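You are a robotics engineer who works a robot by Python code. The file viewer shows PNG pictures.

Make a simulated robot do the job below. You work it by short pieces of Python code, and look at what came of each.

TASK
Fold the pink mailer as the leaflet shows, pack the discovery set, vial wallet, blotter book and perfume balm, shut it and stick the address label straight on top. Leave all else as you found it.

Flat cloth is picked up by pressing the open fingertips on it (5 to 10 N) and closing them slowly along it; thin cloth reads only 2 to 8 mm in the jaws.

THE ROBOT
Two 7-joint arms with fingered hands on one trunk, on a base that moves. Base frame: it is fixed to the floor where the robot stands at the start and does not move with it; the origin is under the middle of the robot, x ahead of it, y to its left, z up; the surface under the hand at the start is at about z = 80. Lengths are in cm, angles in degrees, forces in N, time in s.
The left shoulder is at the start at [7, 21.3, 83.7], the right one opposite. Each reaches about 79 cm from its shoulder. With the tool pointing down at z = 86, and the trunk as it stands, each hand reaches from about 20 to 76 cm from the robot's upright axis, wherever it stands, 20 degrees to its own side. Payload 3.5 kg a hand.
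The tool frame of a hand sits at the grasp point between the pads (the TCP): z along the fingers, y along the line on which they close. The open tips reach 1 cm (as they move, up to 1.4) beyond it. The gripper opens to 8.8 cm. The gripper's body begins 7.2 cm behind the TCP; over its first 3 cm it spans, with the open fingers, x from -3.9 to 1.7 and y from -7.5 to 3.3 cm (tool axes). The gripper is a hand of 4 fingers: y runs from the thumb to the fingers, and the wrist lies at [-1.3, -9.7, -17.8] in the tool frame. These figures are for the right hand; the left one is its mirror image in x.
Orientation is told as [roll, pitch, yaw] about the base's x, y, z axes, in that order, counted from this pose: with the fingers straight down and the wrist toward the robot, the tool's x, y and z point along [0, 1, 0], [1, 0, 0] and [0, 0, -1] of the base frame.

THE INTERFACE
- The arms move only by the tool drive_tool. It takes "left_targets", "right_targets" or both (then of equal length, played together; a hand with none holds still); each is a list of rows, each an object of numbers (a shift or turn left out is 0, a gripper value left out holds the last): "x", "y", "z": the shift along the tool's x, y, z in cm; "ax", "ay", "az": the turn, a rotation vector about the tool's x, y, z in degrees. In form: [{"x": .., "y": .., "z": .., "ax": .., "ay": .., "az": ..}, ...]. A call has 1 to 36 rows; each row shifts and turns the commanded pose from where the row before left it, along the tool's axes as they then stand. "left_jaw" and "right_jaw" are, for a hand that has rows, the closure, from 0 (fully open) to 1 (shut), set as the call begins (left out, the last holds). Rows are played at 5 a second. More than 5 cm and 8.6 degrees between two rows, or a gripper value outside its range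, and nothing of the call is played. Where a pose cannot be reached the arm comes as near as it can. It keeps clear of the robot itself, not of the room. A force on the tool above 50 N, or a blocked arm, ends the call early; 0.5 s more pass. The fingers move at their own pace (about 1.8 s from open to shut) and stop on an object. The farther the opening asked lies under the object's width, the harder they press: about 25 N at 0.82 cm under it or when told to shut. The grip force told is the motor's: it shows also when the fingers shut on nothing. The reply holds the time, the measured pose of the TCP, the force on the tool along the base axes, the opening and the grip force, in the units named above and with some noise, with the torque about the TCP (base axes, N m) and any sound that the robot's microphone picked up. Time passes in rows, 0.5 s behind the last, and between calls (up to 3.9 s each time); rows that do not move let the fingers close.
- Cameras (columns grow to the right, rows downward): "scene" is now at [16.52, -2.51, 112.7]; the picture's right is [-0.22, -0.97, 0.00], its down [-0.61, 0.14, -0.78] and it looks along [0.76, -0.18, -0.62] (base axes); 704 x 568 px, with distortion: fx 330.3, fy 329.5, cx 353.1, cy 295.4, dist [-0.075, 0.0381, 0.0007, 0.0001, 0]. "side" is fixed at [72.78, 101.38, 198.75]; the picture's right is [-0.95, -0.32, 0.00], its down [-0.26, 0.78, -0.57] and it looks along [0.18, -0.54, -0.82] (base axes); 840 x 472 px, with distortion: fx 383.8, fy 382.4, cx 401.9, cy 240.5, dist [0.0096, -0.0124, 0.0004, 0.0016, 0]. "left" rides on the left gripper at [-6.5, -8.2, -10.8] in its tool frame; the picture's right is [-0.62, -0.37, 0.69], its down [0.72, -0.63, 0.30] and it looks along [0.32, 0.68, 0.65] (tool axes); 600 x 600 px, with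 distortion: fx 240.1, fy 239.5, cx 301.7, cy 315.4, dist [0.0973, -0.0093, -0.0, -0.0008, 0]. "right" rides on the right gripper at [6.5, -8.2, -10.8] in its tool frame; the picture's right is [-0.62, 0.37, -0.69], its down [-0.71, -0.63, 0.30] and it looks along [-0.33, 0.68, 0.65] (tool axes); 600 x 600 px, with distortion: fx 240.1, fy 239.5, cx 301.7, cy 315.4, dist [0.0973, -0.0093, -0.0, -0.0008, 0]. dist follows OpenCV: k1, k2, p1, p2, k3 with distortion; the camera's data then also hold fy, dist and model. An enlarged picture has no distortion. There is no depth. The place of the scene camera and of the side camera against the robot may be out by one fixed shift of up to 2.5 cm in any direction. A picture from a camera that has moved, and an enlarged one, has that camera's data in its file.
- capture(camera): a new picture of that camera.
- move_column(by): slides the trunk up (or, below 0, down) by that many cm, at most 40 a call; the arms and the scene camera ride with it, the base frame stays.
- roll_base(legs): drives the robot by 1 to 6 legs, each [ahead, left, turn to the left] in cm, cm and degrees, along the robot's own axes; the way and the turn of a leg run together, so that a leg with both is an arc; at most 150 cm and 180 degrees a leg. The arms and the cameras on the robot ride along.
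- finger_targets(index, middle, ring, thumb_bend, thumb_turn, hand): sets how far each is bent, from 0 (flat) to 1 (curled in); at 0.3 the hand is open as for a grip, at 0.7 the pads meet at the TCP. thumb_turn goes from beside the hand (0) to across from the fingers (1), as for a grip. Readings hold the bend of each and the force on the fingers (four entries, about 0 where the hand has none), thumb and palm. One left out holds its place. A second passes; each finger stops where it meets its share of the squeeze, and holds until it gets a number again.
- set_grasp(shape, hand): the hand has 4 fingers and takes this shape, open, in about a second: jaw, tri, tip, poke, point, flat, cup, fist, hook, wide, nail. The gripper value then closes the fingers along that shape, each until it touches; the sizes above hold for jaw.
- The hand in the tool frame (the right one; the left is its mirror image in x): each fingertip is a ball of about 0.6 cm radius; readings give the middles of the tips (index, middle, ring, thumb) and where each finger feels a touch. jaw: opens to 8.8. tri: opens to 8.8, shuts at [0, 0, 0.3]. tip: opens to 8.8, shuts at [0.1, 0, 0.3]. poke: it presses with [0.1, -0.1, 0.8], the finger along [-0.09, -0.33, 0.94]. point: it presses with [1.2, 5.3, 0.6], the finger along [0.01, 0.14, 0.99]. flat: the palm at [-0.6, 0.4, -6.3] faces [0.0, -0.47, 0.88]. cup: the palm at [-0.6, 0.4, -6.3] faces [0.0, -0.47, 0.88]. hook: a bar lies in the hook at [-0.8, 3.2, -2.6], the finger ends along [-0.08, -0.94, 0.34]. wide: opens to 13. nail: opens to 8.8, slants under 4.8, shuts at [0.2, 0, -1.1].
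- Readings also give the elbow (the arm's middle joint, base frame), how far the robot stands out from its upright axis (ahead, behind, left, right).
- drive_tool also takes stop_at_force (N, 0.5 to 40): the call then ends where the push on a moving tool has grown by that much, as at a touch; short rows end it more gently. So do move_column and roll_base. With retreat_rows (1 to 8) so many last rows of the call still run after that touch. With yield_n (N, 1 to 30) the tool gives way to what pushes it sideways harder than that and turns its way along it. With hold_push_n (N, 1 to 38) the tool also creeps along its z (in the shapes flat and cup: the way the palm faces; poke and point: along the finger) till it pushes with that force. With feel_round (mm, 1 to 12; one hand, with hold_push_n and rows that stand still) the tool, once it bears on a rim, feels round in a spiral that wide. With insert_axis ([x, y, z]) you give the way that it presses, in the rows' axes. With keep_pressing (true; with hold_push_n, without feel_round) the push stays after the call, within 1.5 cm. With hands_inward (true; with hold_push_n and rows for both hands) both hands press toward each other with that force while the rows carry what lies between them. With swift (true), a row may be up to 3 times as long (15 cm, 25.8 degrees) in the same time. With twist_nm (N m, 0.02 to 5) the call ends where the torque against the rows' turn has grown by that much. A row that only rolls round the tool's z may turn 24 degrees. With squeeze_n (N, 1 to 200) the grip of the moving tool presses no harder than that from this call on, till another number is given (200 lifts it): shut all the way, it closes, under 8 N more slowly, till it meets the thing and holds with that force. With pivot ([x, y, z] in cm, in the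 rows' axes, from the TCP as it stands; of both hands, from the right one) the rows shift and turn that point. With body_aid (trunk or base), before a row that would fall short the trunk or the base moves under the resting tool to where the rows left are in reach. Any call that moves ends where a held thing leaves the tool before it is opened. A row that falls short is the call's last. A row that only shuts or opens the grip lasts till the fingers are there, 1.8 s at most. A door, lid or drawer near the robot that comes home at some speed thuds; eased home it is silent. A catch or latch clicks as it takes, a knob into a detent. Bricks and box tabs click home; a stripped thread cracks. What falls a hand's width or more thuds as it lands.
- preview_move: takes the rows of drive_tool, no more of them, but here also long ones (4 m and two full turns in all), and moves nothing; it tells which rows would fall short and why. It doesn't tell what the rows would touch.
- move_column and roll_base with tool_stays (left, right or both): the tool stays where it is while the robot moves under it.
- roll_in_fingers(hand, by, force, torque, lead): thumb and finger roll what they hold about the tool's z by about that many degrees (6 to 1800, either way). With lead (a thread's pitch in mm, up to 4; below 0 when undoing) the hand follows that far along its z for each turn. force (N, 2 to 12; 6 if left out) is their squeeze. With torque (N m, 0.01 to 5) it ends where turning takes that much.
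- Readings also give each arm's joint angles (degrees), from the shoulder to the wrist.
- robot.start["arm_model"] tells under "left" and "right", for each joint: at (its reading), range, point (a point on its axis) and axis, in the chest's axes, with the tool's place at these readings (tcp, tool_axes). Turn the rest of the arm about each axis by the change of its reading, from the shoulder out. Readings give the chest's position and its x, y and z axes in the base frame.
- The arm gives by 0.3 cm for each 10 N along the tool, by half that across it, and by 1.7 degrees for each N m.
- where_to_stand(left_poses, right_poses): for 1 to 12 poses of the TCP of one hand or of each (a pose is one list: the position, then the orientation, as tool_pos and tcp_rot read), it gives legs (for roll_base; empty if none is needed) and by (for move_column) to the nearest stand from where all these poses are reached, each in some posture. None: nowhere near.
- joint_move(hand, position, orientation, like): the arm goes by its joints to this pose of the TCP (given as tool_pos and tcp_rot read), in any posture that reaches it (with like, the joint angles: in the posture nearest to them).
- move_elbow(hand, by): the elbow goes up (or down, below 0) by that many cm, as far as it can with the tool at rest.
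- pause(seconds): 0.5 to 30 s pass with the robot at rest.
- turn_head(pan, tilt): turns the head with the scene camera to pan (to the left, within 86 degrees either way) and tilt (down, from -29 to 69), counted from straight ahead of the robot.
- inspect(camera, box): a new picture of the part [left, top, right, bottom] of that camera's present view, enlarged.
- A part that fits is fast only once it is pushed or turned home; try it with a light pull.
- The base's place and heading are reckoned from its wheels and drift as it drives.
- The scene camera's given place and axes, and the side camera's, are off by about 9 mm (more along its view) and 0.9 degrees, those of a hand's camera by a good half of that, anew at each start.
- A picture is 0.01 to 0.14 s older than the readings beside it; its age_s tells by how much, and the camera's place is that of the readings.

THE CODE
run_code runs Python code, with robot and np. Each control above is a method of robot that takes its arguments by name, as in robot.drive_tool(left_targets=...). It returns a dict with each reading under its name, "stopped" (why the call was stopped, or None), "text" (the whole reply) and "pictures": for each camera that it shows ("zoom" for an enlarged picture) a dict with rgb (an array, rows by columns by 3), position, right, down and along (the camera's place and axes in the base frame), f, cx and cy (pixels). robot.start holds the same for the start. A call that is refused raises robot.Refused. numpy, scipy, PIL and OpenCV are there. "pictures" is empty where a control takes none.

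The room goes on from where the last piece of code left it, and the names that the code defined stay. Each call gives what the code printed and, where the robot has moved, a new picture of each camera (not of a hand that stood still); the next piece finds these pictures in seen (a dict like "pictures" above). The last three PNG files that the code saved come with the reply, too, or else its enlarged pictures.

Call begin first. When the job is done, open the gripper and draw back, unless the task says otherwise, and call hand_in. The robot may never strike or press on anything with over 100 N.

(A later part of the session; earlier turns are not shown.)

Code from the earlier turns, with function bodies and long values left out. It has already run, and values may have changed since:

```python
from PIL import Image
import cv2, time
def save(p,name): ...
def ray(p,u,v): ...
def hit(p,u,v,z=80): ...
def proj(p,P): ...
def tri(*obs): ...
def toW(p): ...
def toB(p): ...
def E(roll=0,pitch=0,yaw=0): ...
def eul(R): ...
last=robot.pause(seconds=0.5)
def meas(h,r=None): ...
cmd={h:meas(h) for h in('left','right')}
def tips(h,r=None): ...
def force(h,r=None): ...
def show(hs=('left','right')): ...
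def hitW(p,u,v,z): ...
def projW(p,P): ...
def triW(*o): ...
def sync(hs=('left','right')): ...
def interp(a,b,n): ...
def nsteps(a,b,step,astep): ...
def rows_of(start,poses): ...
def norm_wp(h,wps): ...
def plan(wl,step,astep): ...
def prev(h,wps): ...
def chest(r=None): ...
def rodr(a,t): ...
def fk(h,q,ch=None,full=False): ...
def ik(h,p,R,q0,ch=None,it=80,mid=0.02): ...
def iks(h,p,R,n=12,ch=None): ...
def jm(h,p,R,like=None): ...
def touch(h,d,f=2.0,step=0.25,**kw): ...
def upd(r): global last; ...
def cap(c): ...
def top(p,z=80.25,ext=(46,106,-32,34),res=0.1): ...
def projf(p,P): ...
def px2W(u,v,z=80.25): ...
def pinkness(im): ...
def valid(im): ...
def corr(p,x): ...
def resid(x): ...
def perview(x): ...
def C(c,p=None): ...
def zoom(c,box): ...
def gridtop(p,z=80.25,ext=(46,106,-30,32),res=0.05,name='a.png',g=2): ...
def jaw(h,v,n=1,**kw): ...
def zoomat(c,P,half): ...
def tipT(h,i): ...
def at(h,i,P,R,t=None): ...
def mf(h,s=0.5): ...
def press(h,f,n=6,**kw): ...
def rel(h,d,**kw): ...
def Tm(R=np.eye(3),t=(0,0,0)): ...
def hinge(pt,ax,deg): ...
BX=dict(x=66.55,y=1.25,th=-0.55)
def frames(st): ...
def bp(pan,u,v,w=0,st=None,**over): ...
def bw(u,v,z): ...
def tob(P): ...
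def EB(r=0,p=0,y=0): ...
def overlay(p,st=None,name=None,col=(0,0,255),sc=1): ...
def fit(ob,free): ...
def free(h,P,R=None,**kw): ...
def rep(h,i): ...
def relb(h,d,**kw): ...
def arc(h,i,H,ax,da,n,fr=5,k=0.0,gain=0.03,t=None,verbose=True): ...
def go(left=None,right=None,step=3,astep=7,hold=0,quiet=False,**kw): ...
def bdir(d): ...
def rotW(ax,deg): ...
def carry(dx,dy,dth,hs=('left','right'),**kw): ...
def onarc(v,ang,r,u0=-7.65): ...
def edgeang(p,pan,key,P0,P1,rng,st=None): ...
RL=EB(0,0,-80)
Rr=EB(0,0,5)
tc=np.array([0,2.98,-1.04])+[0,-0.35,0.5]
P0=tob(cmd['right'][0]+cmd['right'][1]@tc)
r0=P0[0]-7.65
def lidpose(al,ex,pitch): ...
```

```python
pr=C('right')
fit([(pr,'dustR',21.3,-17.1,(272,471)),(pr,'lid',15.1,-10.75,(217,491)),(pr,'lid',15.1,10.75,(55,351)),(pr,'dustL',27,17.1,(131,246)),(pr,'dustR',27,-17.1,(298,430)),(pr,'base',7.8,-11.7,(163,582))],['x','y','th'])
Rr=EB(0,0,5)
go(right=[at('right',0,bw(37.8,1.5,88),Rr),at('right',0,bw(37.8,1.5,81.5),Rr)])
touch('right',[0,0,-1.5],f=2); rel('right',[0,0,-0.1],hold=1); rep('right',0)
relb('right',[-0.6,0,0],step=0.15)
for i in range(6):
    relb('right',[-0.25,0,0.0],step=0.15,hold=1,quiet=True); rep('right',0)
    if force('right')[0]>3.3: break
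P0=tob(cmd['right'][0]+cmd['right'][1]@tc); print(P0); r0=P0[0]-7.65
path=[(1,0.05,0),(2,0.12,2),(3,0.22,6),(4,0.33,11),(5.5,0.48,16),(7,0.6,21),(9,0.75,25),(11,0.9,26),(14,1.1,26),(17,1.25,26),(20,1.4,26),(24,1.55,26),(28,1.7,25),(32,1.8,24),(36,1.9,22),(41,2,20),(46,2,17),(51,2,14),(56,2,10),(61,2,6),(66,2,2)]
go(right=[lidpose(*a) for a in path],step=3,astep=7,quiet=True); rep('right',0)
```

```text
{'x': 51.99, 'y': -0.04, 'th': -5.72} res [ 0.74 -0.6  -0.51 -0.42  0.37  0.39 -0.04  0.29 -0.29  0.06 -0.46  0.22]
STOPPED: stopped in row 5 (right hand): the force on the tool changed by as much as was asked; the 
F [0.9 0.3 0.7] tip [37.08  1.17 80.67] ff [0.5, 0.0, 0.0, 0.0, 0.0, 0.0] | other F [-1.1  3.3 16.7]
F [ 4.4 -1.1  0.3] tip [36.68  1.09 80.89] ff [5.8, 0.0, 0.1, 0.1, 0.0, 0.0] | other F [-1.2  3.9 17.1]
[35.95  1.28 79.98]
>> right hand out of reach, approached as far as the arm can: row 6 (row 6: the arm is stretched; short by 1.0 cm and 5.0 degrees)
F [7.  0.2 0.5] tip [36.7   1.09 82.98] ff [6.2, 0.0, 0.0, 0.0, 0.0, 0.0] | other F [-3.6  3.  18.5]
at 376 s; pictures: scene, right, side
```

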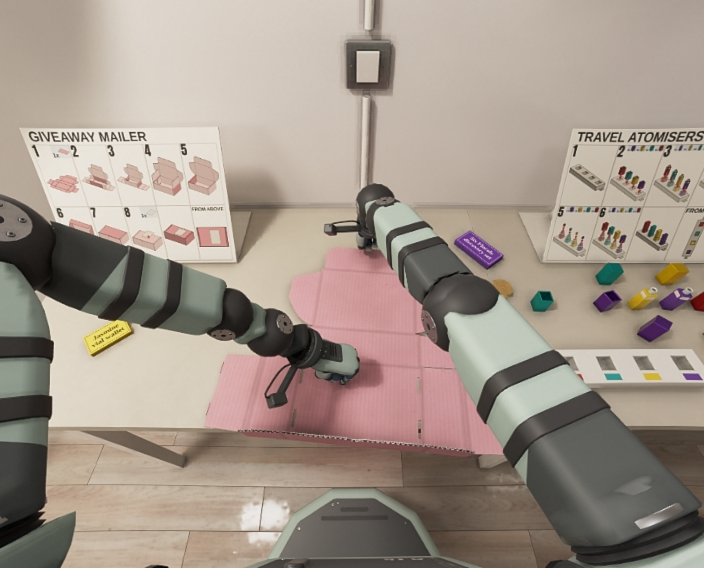

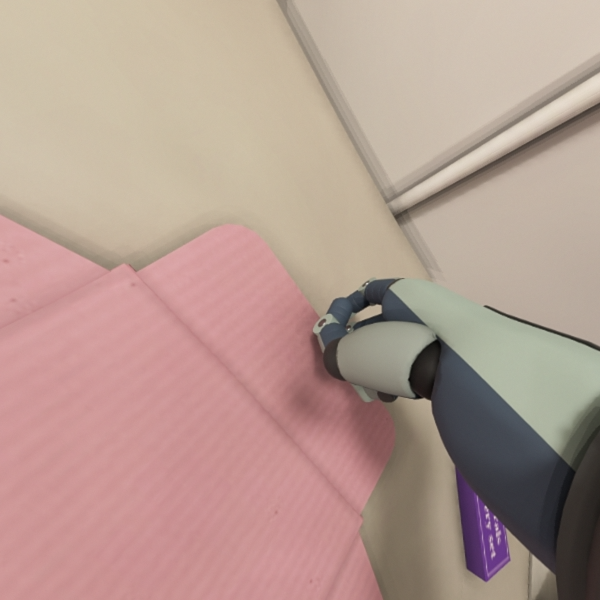

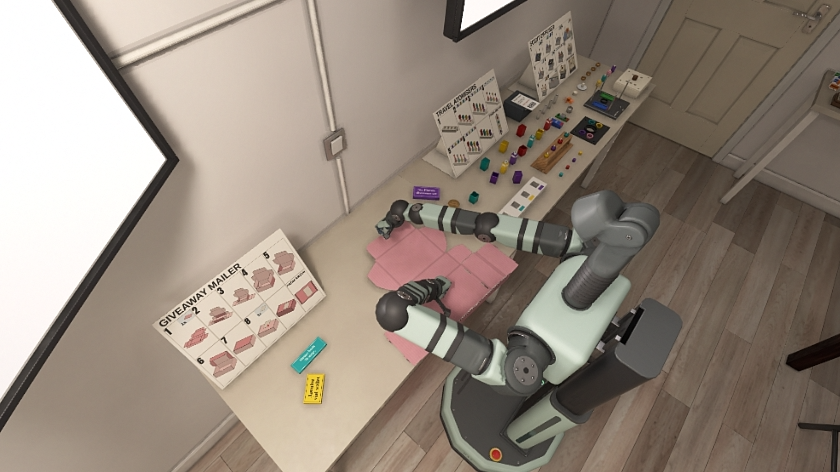

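```python
print(eul(cmd['right'][1]))
Pc=tob(cmd['right'][0]+cmd['right'][1]@tc); print(Pc)
P0=np.array([0,Pc[1],80.15]); r0=np.hypot(Pc[0]-7.65,Pc[2]-80.15)
path=[(7,0.1,14),(9,0.25,14),(11,0.45,14),(14,0.7,15),(17,0.95,16),(20,1.15,18),(24,1.35,20),(28,1.5,21),(32,1.6,21),(36,1.7,20),(41,1.8,19),(46,1.8,17),(51,1.8,14),(56,1.8,10),(61,1.8,6),(66,1.8,2)]
go(right=[lidpose(*a) for a in path],step=3,astep=7,quiet=True); rep('right',0)
```

```text
[-0.1 15.4 -0.9]
[35.32  1.15 82.88]
F [ 0.4  0.4 -0.1] tip [ 18.53   1.26 104.25] ff [0.0, 0.0, 0.0, 0.0, 0.0, 0.0] | other F [-2.7  3.  18.1]
at 380 s; pictures: scene, right, side
```

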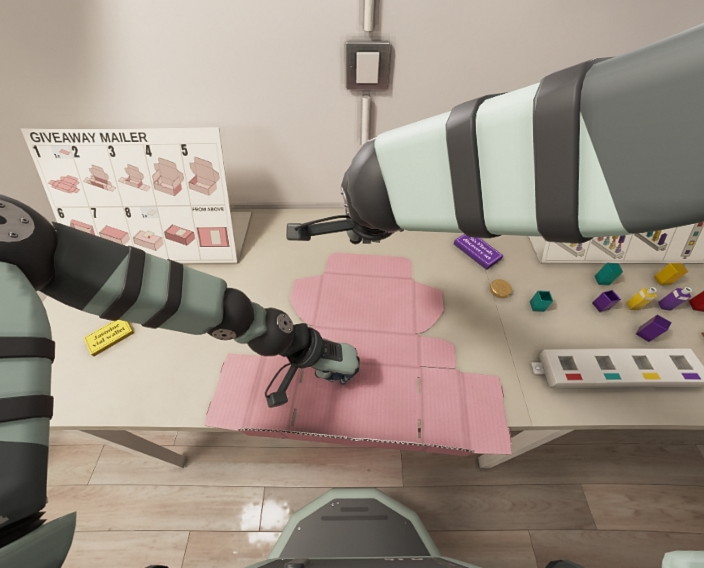

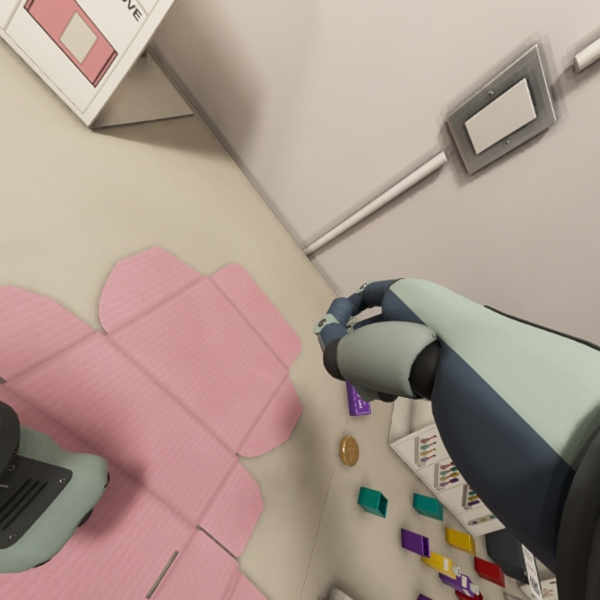

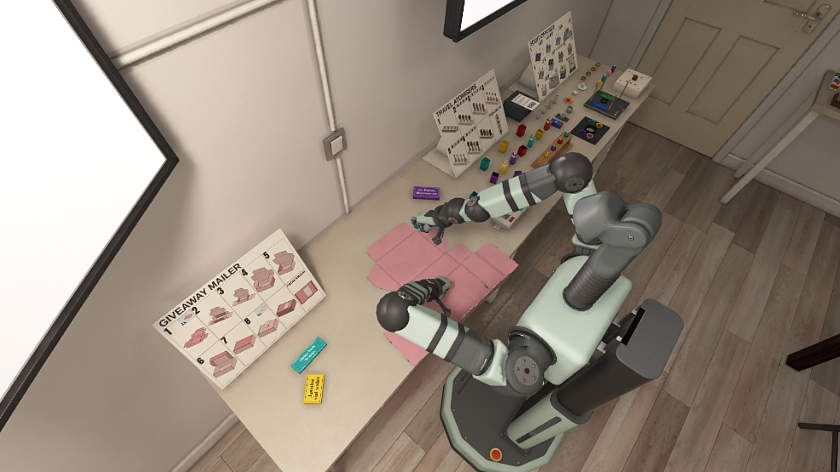

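```python
go(left=[cmd['left'][0]+[0,0,12],([62,24,96],E(0,0,-60))],right=[([66,-22,100],E(0,0,30))],quiet=True); sync()
upd(robot.roll_base(legs=[[-9,0,0]])); sync()
upd(robot.set_grasp(shape='tri',hand='right')); jaw('right',0.5,2); print(last['right_fingertips'])
upd(robot.set_grasp(shape='nail',hand='left')); jaw('left',0.45,2); upd(robot.finger_targets(index=0.95,hand='left')); print(last['left_fingertips'])
ps=zoom('scene',[200,215,520,435]); overlay(ps,name='a.png')
```

```text
[[0.64, 2.76, 0.3], [-0.8, 2.68, 0.26], [-1.99, -0.49, -4.67], [0.01, -2.74, 0.15]]
[[-0.53, 0.07, -2.4], [0.81, -0.36, -3.99], [2.11, -0.67, -4.71], [0.01, -3.01, -1.12]]
at 393 s; pictures: scene, right, left, side, a.png
```

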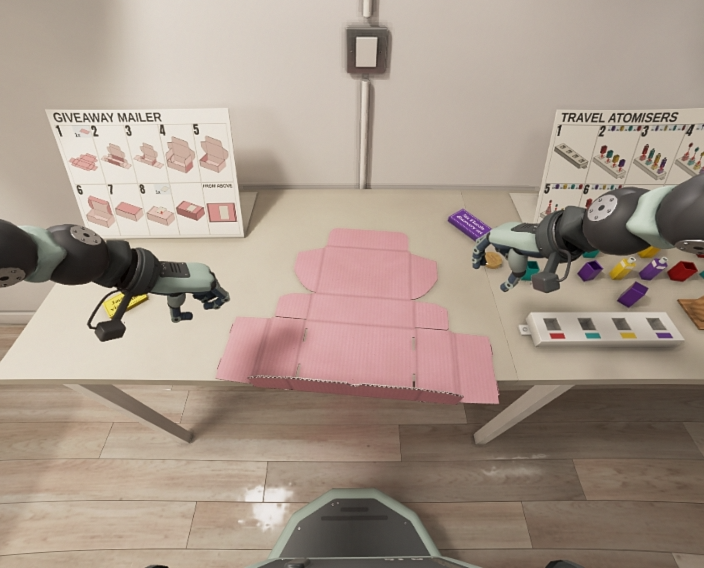

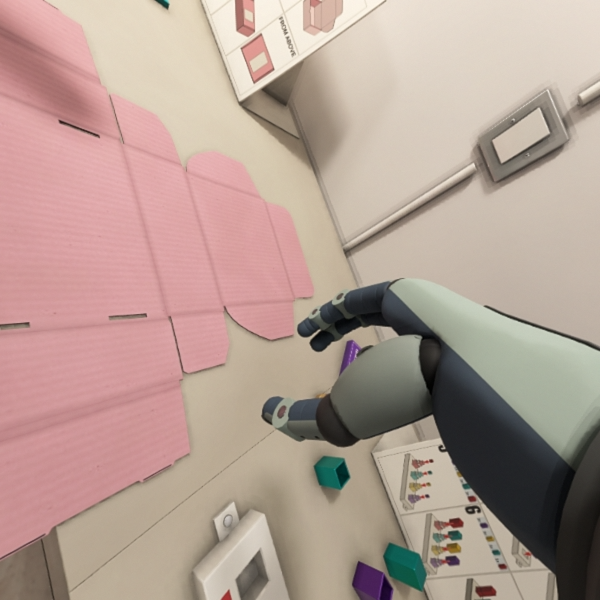

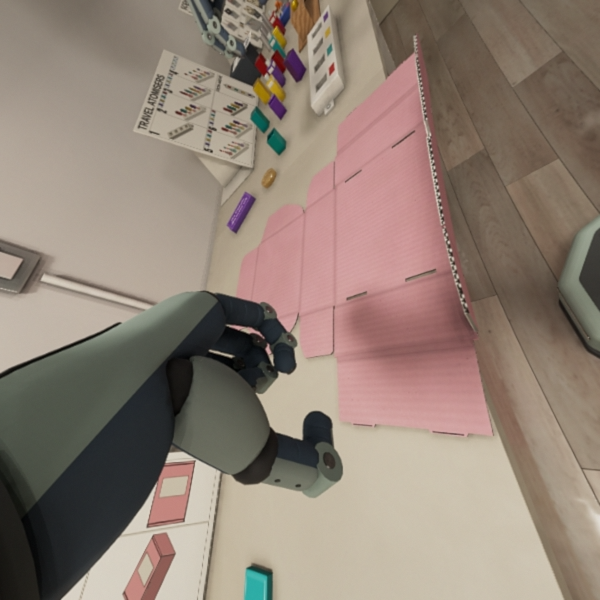

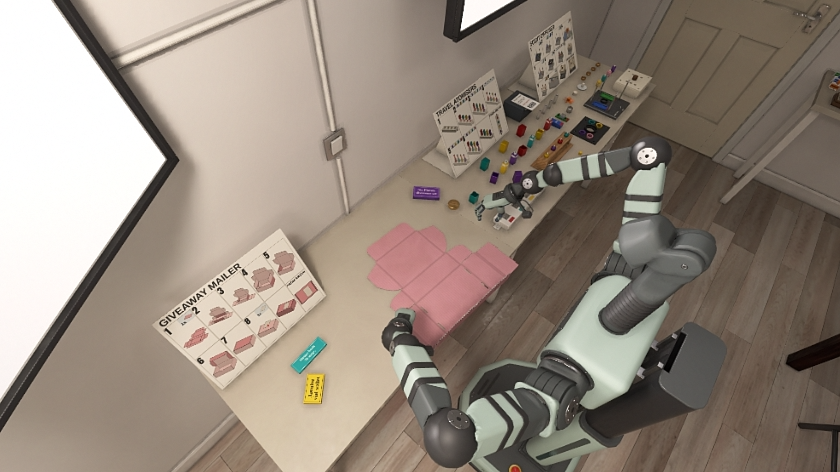

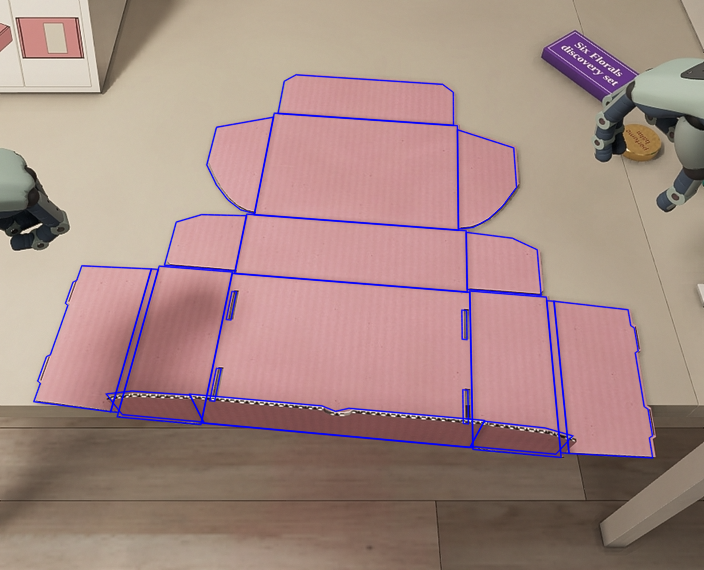

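```python
BX['front']=86
go(right=[(bw(-8.1,-2.7,92),EB(0,0,0)),(bw(-8.1,-2.7,85.6),EB(0,0,0))],step=2.5)
jaw('right',1.0,6,squeeze_n=22); show('right')
carry(53.5-BX['x'],1-BX['y'],0.5-BX['th'],hs=['right'],step=0.4,astep=1); show('right')
Hf=bw(36.55,0,80); axv=bdir([0,1,0]); c0=cmd['right']
def tiltpose(a): Q=rodr(axv,np.radians(a)); return (Hf+Q@(c0[0]-Hf),Q@c0[1])
go(right=[tiltpose(a) for a in(1,2,4,6,8,10,12,14,16,17)],step=2); show('right')
go(left=[at('left',3,bw(22,24,86),EB(0,-25,-75))])
```

```text
right p [43.62 -1.72 85.7 ] rpy [ 0.3  0.  -5.7] F [ 0.2 -0.8 -0.2] open 0.0 ff [12.5, 9.3, 0.0, 0.1, 21.4, 0.1]
right p [45.44 -1.76 85.74] rpy [ 0.1 -0.3  0.1] F [ 0.2 -0.6  0. ] open 0.0 ff [13.0, 9.0, 0.1, 0.0, 22.3, 0.1]
right p [49.   -1.68 98.51] rpy [ 0.2 16.9  0.6] F [-0.6 -0.1 -0.8] open 0.0 ff [11.2, 9.9, 0.1, 0.0, 21.0, 0.0]
>> left hand out of reach, approached as far as the arm can: row 9 (row 9: the arm is stretched; short by 2.5 cm and 3.0 degrees)
at 408 s; pictures: scene, right, left, side
```

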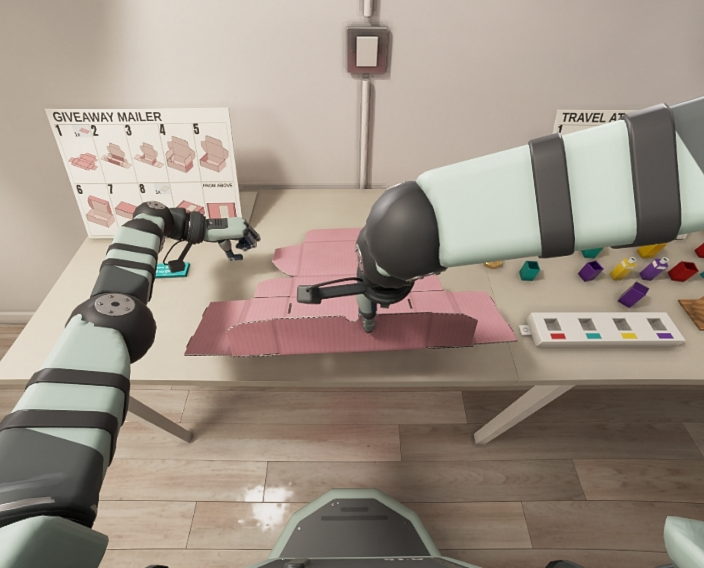

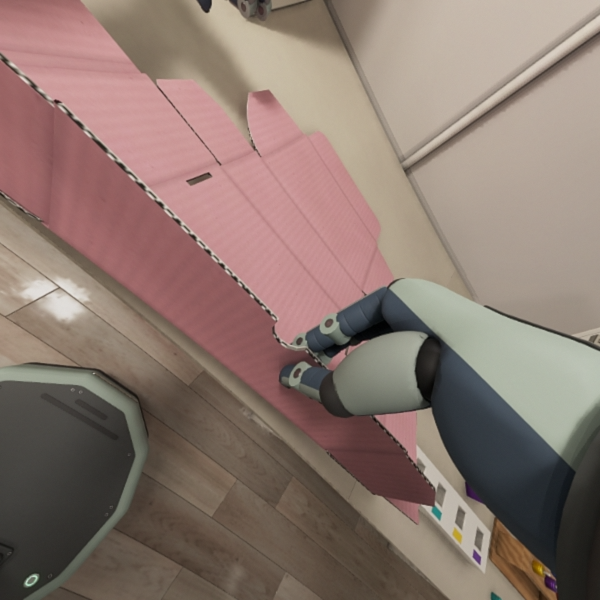

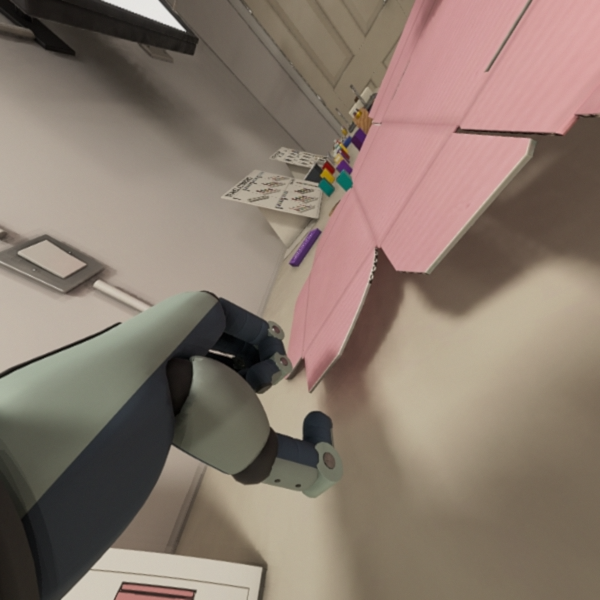

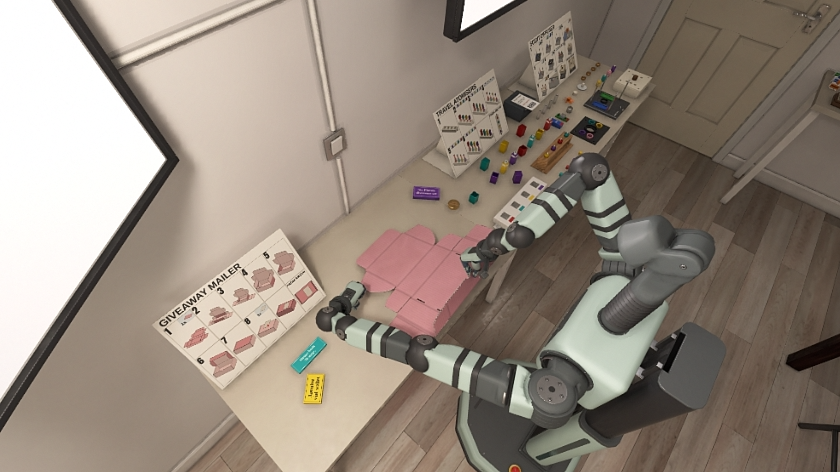

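```python
pl,pr=C('left'),C('right')
print(triW((pl,336,352),(pr,249,91)),triW((pl,309,390),(pr,271,91)))
upd(robot.roll_base(legs=[[6,0,0]],tool_stays='both')); sync(); show()
pl,pr=C('left',cap('left')),C('right',cap('right'))
save(zoomat('left',bw(23,17,83),90),'a.png')
```

```text
(array([73.98, 18.93, 84.71]), array([0.08, 0.08])) (array([79.36, 18.87, 82.92]), array([0.02, 0.02]))
>> cut short: leg 1
left p [73.95 22.4  87.08] rpy [ -0.3 -22.5 -73. ] F [1.  0.8 0.3] open 2.18 ff [0.0, 0.0, 0.1, 0.1, 0.0, 0.0]
right p [48.96 -1.64 98.51] rpy [ 0.2 16.9  0.6] F [-0.3 -0.5 -0.4] open 0.0 ff [12.1, 9.9, 0.0, 0.0, 21.7, 0.0]
at 409 s; pictures: scene, side, a.png
```

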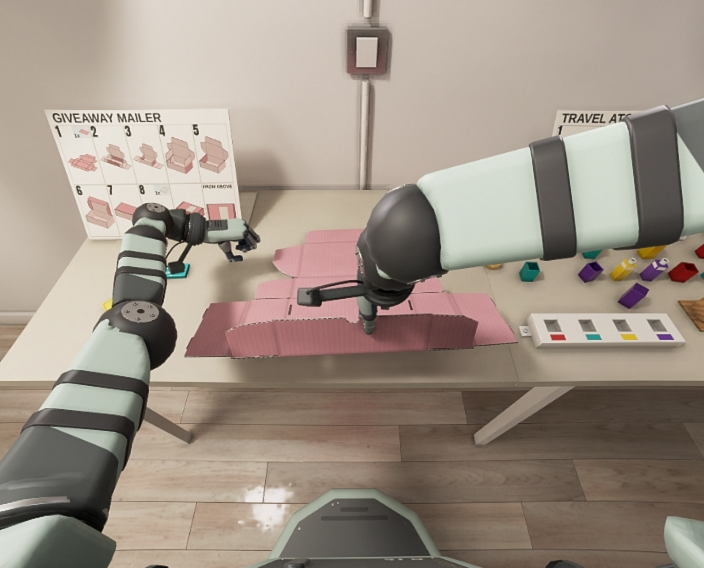

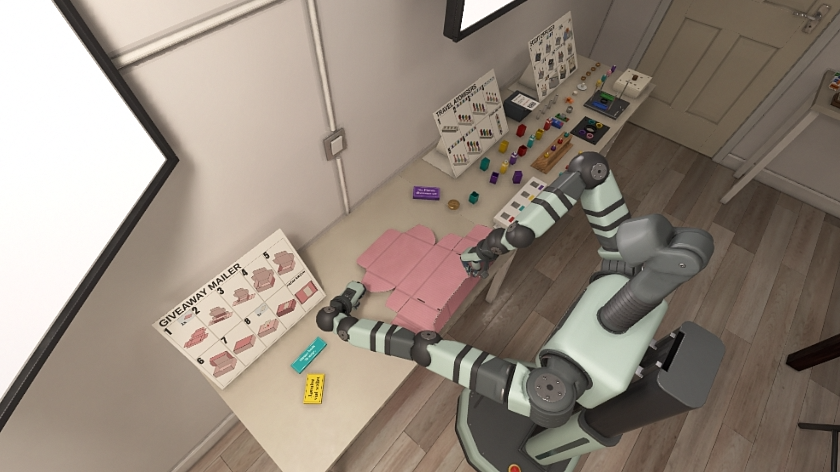

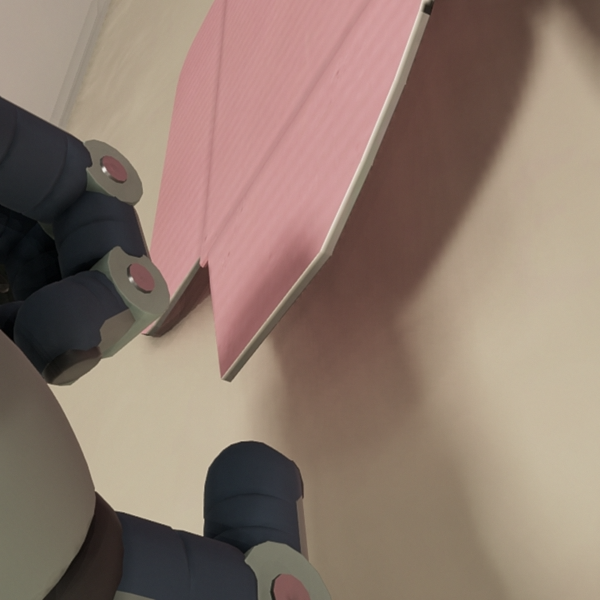

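```python
go(left=[([66,27,88],EB(0,-25,-75))])
upd(robot.roll_base(legs=[[6,0,0]],tool_stays='right')); sync(); show(); print(toW(last['chest position']))
RLt=EB(0,-25,-78)
go(left=[at('left',3,[75.5,26,86],RLt),at('left',3,[75.8,25,82.6],RLt),at('left',3,[75.8,17.7,82.6],RLt)],step=1.5); show('left'); print(tips('left'))
```

```text
left p [71.91 26.79 88.09] rpy [ -0.2 -24.7 -74.3] F [-0.4  0.4 -0.4] open 2.18 ff [0.0, 0.0, 0.0, 0.1, 0.0, 0.0]
right p [48.95 -1.64 98.55] rpy [ 0.2 17.   0.6] F [ 0.3 -0.4  0.4] open 0.0 ff [11.7, 10.3, 0.0, 0.0, 21.8, 0.0]
[ 14.86   0.41 113.6 ]
left p [76.45 14.66 82.73] rpy [  0.  -25.1 -77.6] F [-1.2  0.6 -0.3] open 2.18 ff [0.0, 0.1, 0.0, 0.0, 0.0, 0.0]
[[75.5  17.25 86.08]
 [76.81 16.81 86.19]
 [77.95 17.66 86.71]
 [75.77 17.79 82.47]]
at 416 s; pictures: scene, left, side
```

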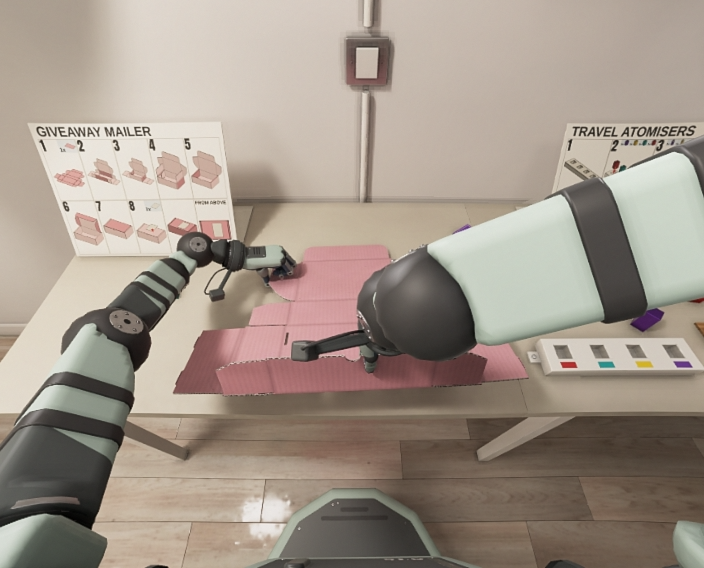

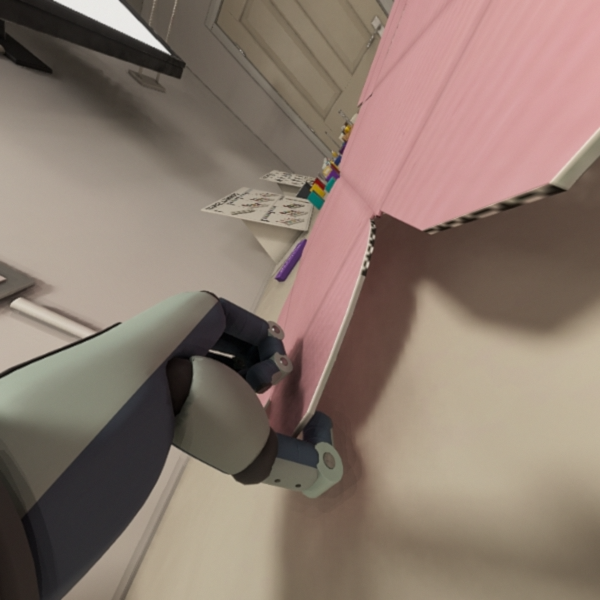

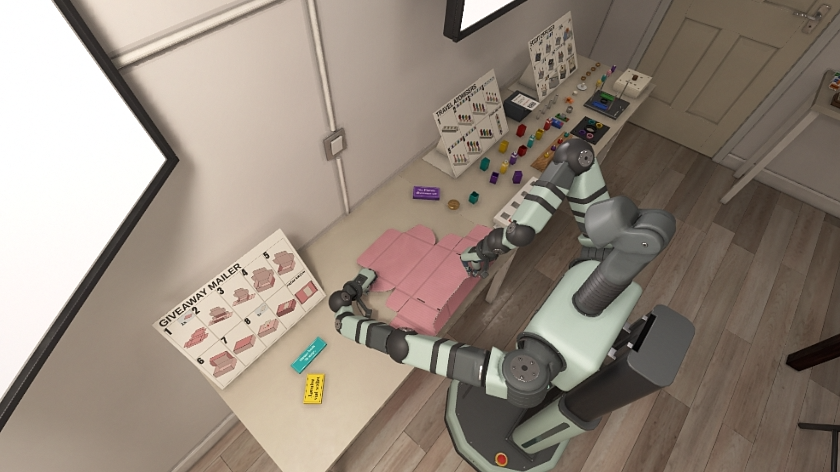

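```python
def trim(h,P=None):
    pass
go(left=[cmd['left'][0]+[0,-0.4,0]])
l0=cmd['left'][0].copy()
angs=(15,13,11,9,7,5,3,1.5,0.3)
go(right=[tiltpose(a) for a in angs],left=[l0+[0,0,-1.3*(1-a/17)] for a in angs],step=2); show()
jaw('right',0.5,3)
go(right=[cmd['right'][0]+[0,0,7],(bw(-2,-3,93),EB(0,0,60))])
upd(robot.set_grasp(shape='poke',hand='right'))
RR=EB(0,0,75)
go(right=[at('right',0,bw(0,3,90),RR),at('right',0,bw(0,3,83),RR)]); show(); print(tips('left')[3])
```

```text
>> right hand out of reach, approached as far as the arm can: row 8 (row 8: the arm would meet the robot's body; short by 1.2 cm and 2.0 degrees)
left p [76.37 14.   81.63] rpy [  0.  -25.2 -77.6] F [ 0.4  0.5 -0.7] open 2.26 ff [0.0, 0.1, 0.0, 0.0, 0.4, 0.0]
right p [45.65 -1.89 87.95] rpy [0.  3.1 0.5] F [-1.  -0.5 -0.5] open 0.0 ff [14.6, 9.5, 0.1, 0.0, 24.1, 0.1]
>> right hand out of reach, approached as far as the arm can: row 3 (row 3: joint 4 at its end (1 is at the shoulder); short by 1.2 cm and 0.0 degrees)
left p [76.41 14.02 81.61] rpy [  0.  -25.2 -77.6] F [ 0.2  0.2 -0.8] open 2.26 ff [0.0, 0.1, 0.0, 0.0, 0.4, 0.1]
right p [53.51  3.44 83.5 ] rpy [ 0.2  0.1 75.4] F [-0.2  0.2  0.6] open 0.0 ff [0.1, 0.0, 0.0, 0.0, 0.0, 0.0]
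[75.64 17.33 81.25]
at 427 s; pictures: scene, right, left, side
```

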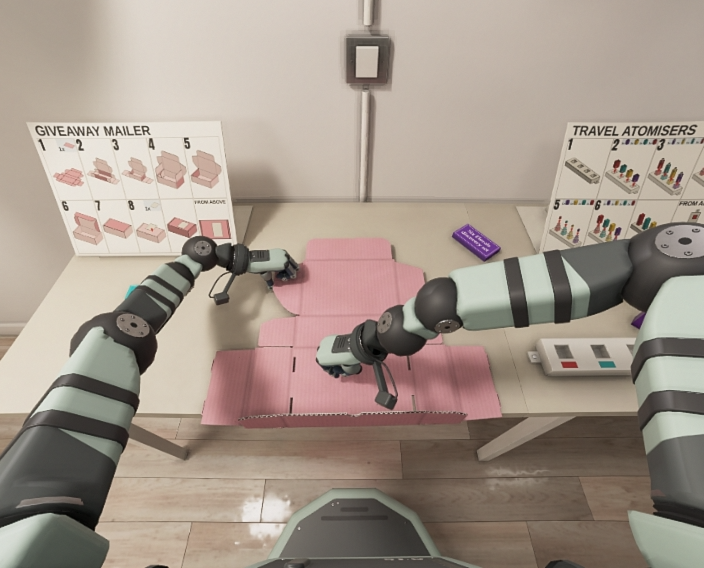

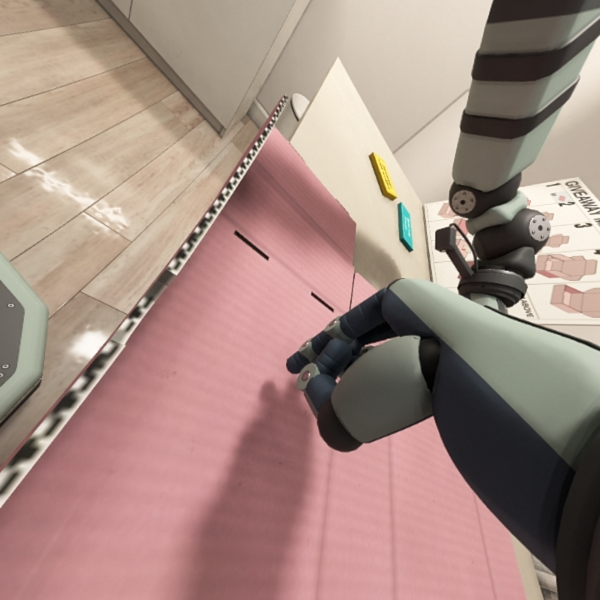

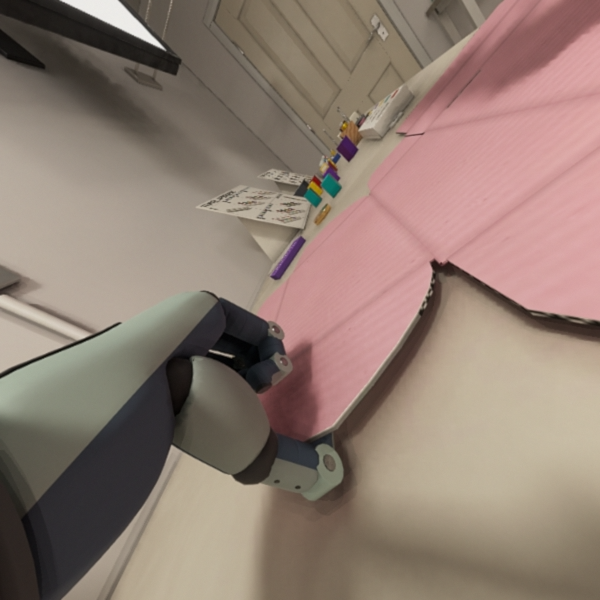

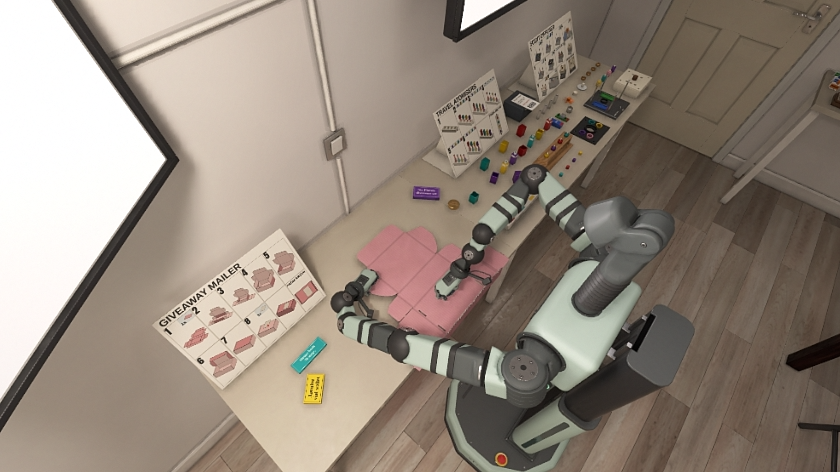

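```python
_go=go
def go(*a,strict=True,**kw):
    r=_go(*a,**kw)
    if strict and ('out of reach' in r['text'] or (r['stopped'] and 'stop_at_force' not in kw)): raise RuntimeError('move fell short')
    return r
sync('right')
go(right=[at('right',0,bw(0.5,3,81.4),RR)],step=0.4,quiet=True); press('right',18,8); rep('right',0)
pr=C('right',cap('right')); ps=zoom('scene',[190,225,530,445]); 
Image.fromarray(np.hstack([cv2.resize(overlay(pr),(570,570)),overlay(ps)])).save('a.png'); rep('left',3)
```

```text
F [ 0.1  6.5 16.3] tip [ 0.66  3.17 80.85] ff [16.0, 0.1, 0.1, 0.1, 0.0, 0.0] | other F [ 0.1 -0.8 -1.1]
F [ 0.1 -0.8 -1.1] tip [22.24 16.18 81.19] ff [0.0, 0.1, 0.0, 0.0, 0.7, 0.0] | other F [ 0.1  6.5 16.3]
at 431 s; pictures: scene, right, side, a.png
```

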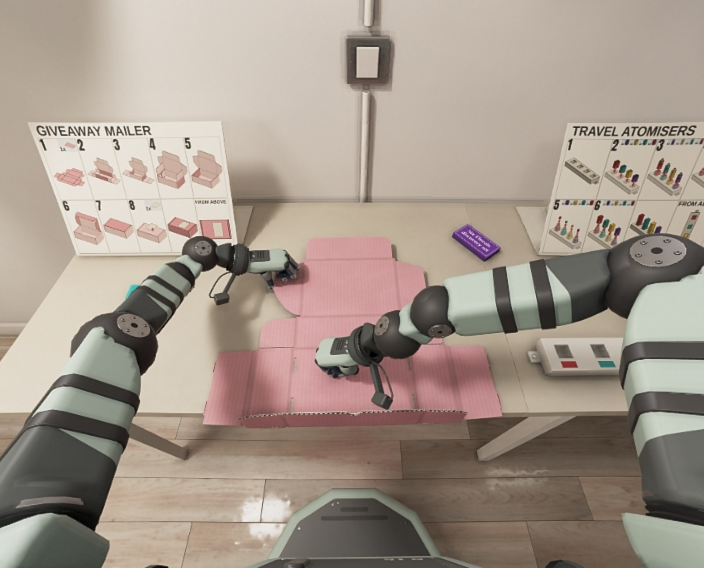

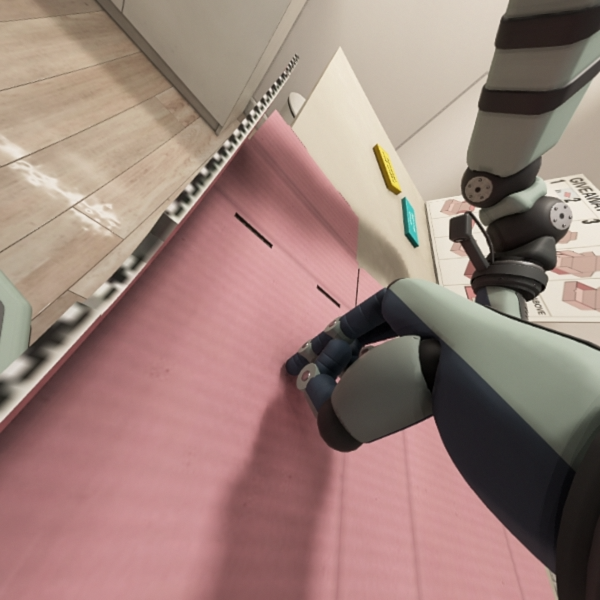

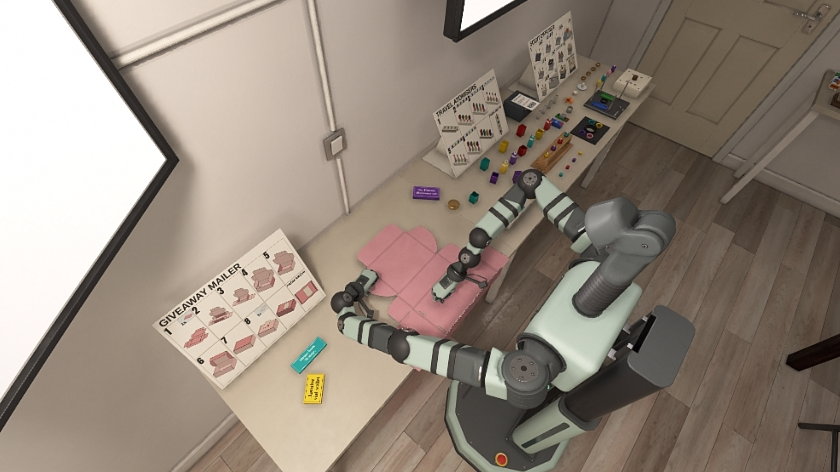

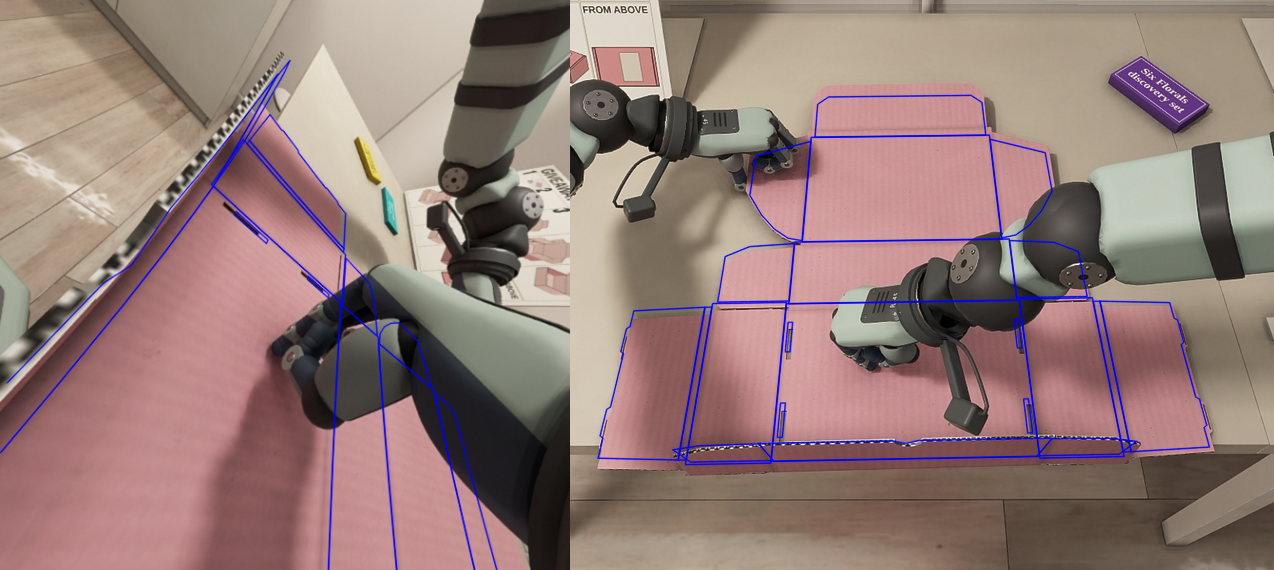

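```python
fit([(ps,'base',4.05,11.22,(218,343)),(ps,'base',-4.05,11.22,(210,425)),(ps,'base',-4.05,-11.22,(458,419)),(pr,'base',-4.05,11.22,(253,230)),(pr,'base',4.05,11.22,(328,296)),(ps,'inL',-7.12,27,(28,467)),(ps,'inR',-7.12,-27,(644,450))],['x','y','th'])
HB=bw(7.65,0,80.1); axb=bdir([0,-1,0])
relb('left',[0,-0.2,0.2])
arc('left',3,HB,axb,6,7,fr=None,k=0.55)
```

```text
{'x': 52.89, 'y': 0.93, 'th': 1.12} res [ 0.01  0.04  0.14  0.25  0.13  0.14  0.26  0.27  0.15  0.14 -0.14  0.15 -0.26  0.02]
tip [23.   15.61 83.13] r 15.64 Fr -0.4 Ft -0.8 oth [-2.5 -3.2 21.8]
tip [22.53 15.63 84.66] r 15.56 Fr -0.4 Ft -1.8 oth [-4.4 -9.2 23.3]
tip [22.1  15.69 86.1 ] r 15.65 Fr -0.5 Ft -2.5 oth [-5.2 -8.4 23.9]
tip [21.25 15.65 87.53] r 15.50 Fr 0.1 Ft -2.7 oth [-2.9 -8.6 21.8]
tip [20.39 15.66 89.02] r 15.56 Fr 0.1 Ft -2.3 oth [-3.3 -7.7 22. ]
tip [19.37 15.65 90.11] r 15.42 Fr -0.5 Ft -1.7 oth [-3.2 -7.8 22.1]
tip [18.16 15.6  91.46] r 15.48 Fr 0.1 Ft -1.8 oth [-3.3 -7.  22.7]
at 444 s; pictures: scene, right, left, side
```

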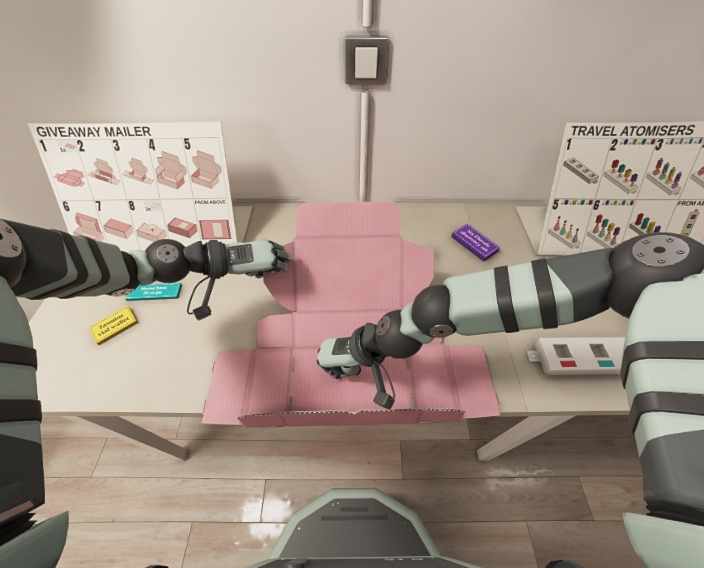

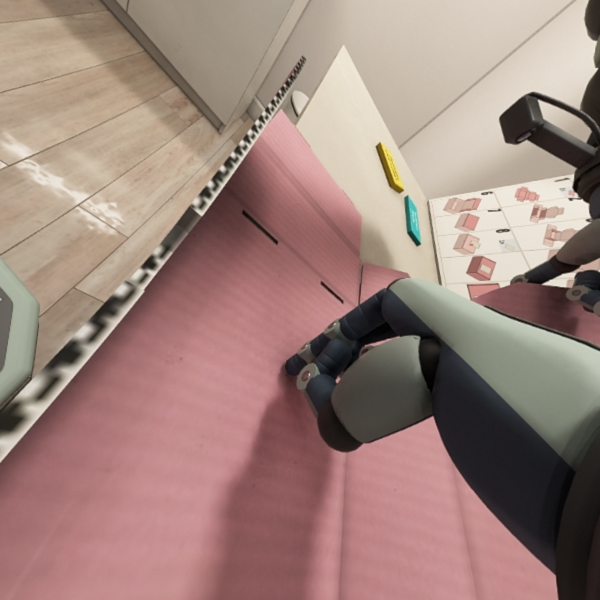

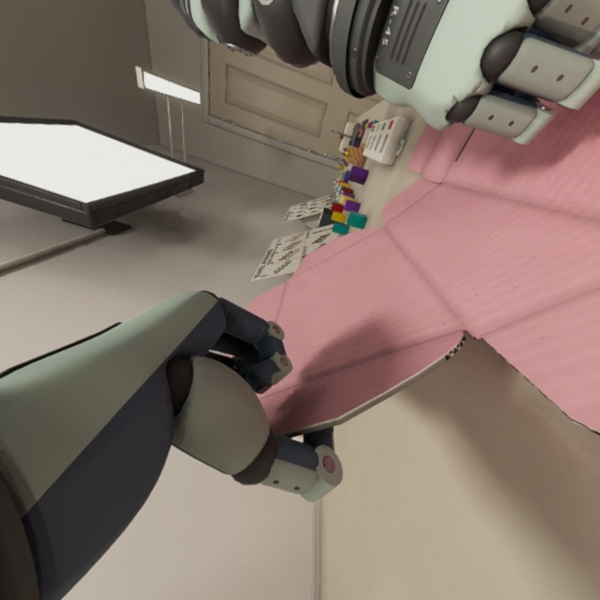

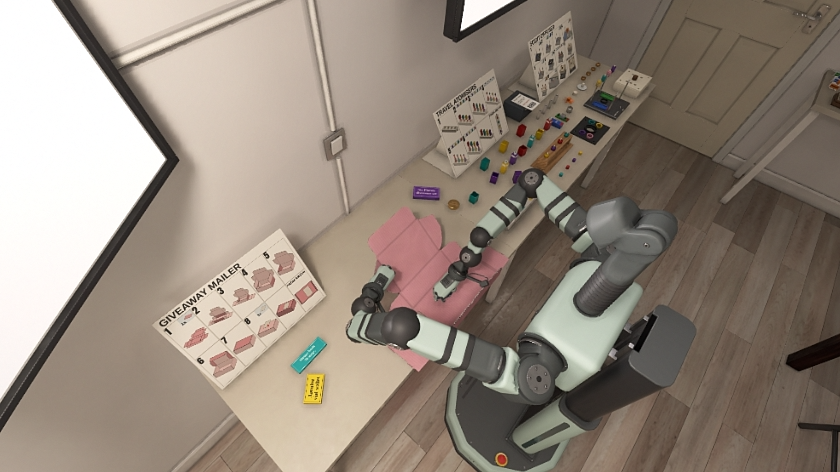

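```python
arc('left',3,HB,axb,7,6,fr=None,k=0.65); print(last['left_joint angles'])
```

```text
tip [16.57 15.59 92.77] r 15.49 Fr -0.3 Ft -1.4 oth [-3.1 -7.4 22.1]
tip [15.02 15.77 93.55] r 15.33 Fr 0.2 Ft -1.1 oth [-3.8 -8.4 22.2]
tip [13.35 15.8  94.46] r 15.45 Fr 0.9 Ft -1.1 oth [-3.3 -7.4 22.5]
tip [11.74 15.57 95.08] r 15.53 Fr -0.0 Ft -1.8 oth [-3.2 -7.8 22.7]
tip [ 9.76 15.53 95.51] r 15.55 Fr -0.0 Ft -1.4 oth [-2.8 -7.4 22.2]
tip [ 7.84 15.65 95.6 ] r 15.51 Fr -0.3 Ft -1.3 oth [-4.4 -7.  22.5]
[126.1, 33.4, -9.8, 124.0, -69.7, -2.6, -144.9]
at 453 s; pictures: scene, left, side
```

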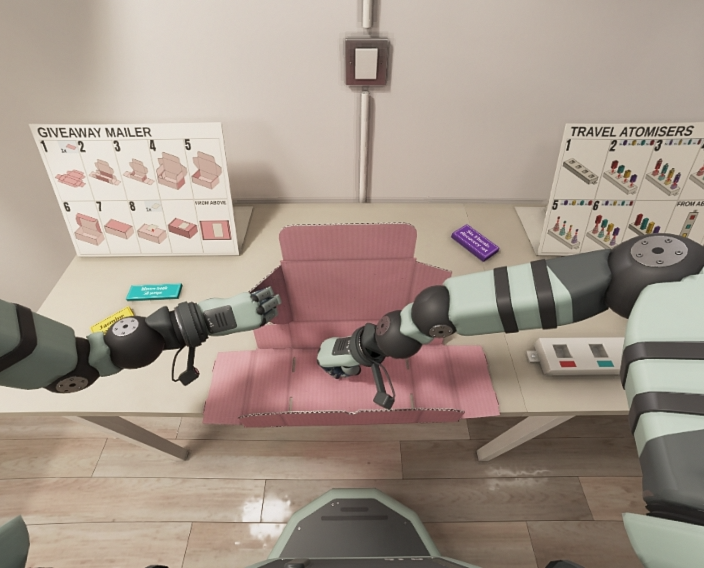

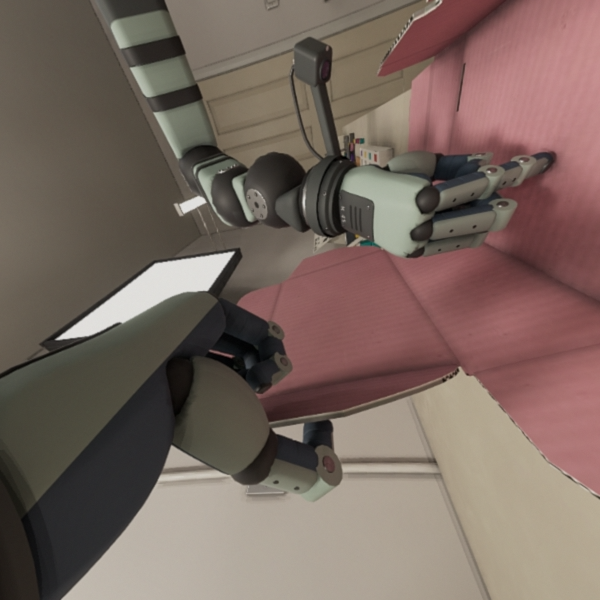

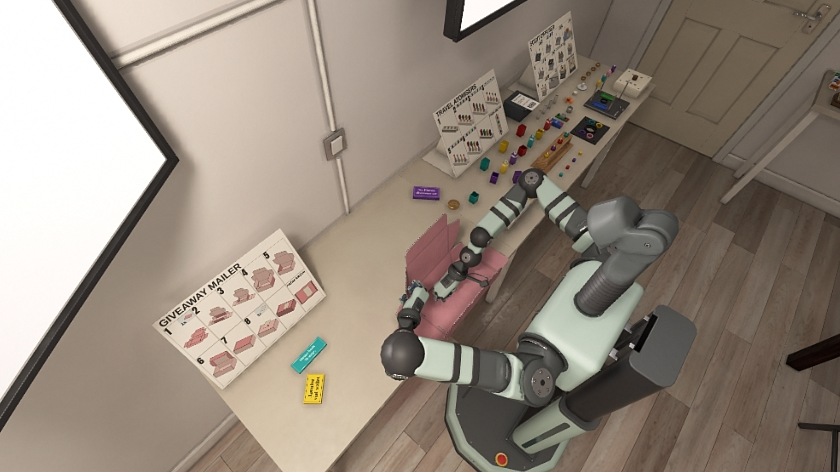

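```python
arc('left',3,HB,axb,-12,4,fr=None,k=0.65)
relb('left',[0,8,0],step=1.5)
go(left=[(bw(10,27,97),EB(0,0,-60))])
BX.update(back=50,lid=5,dustL=10)
pl=C('left',cap('left')); ps=zoom('scene',[190,170,530,445]); 
Image.fromarray(np.hstack([cv2.resize(overlay(pl),(570,570)),overlay(ps)])).save('a.png')
```

```text
tip [11.24 15.7  95.23] r 15.55 Fr 0.2 Ft -0.6 oth [-2.5 -8.1 22.2]
tip [13.98 15.68 94.14] r 15.40 Fr -0.7 Ft -0.7 oth [-3.3 -7.3 22.3]
tip [16.99 15.67 92.44] r 15.48 Fr -0.2 Ft 0.2 oth [-2.2 -7.7 23.2]
tip [19.21 15.67 90.27] r 15.39 Fr -0.7 Ft -0.2 oth [-2.1 -8.1 23. ]
at 467 s; pictures: scene, left, side, a.png
```

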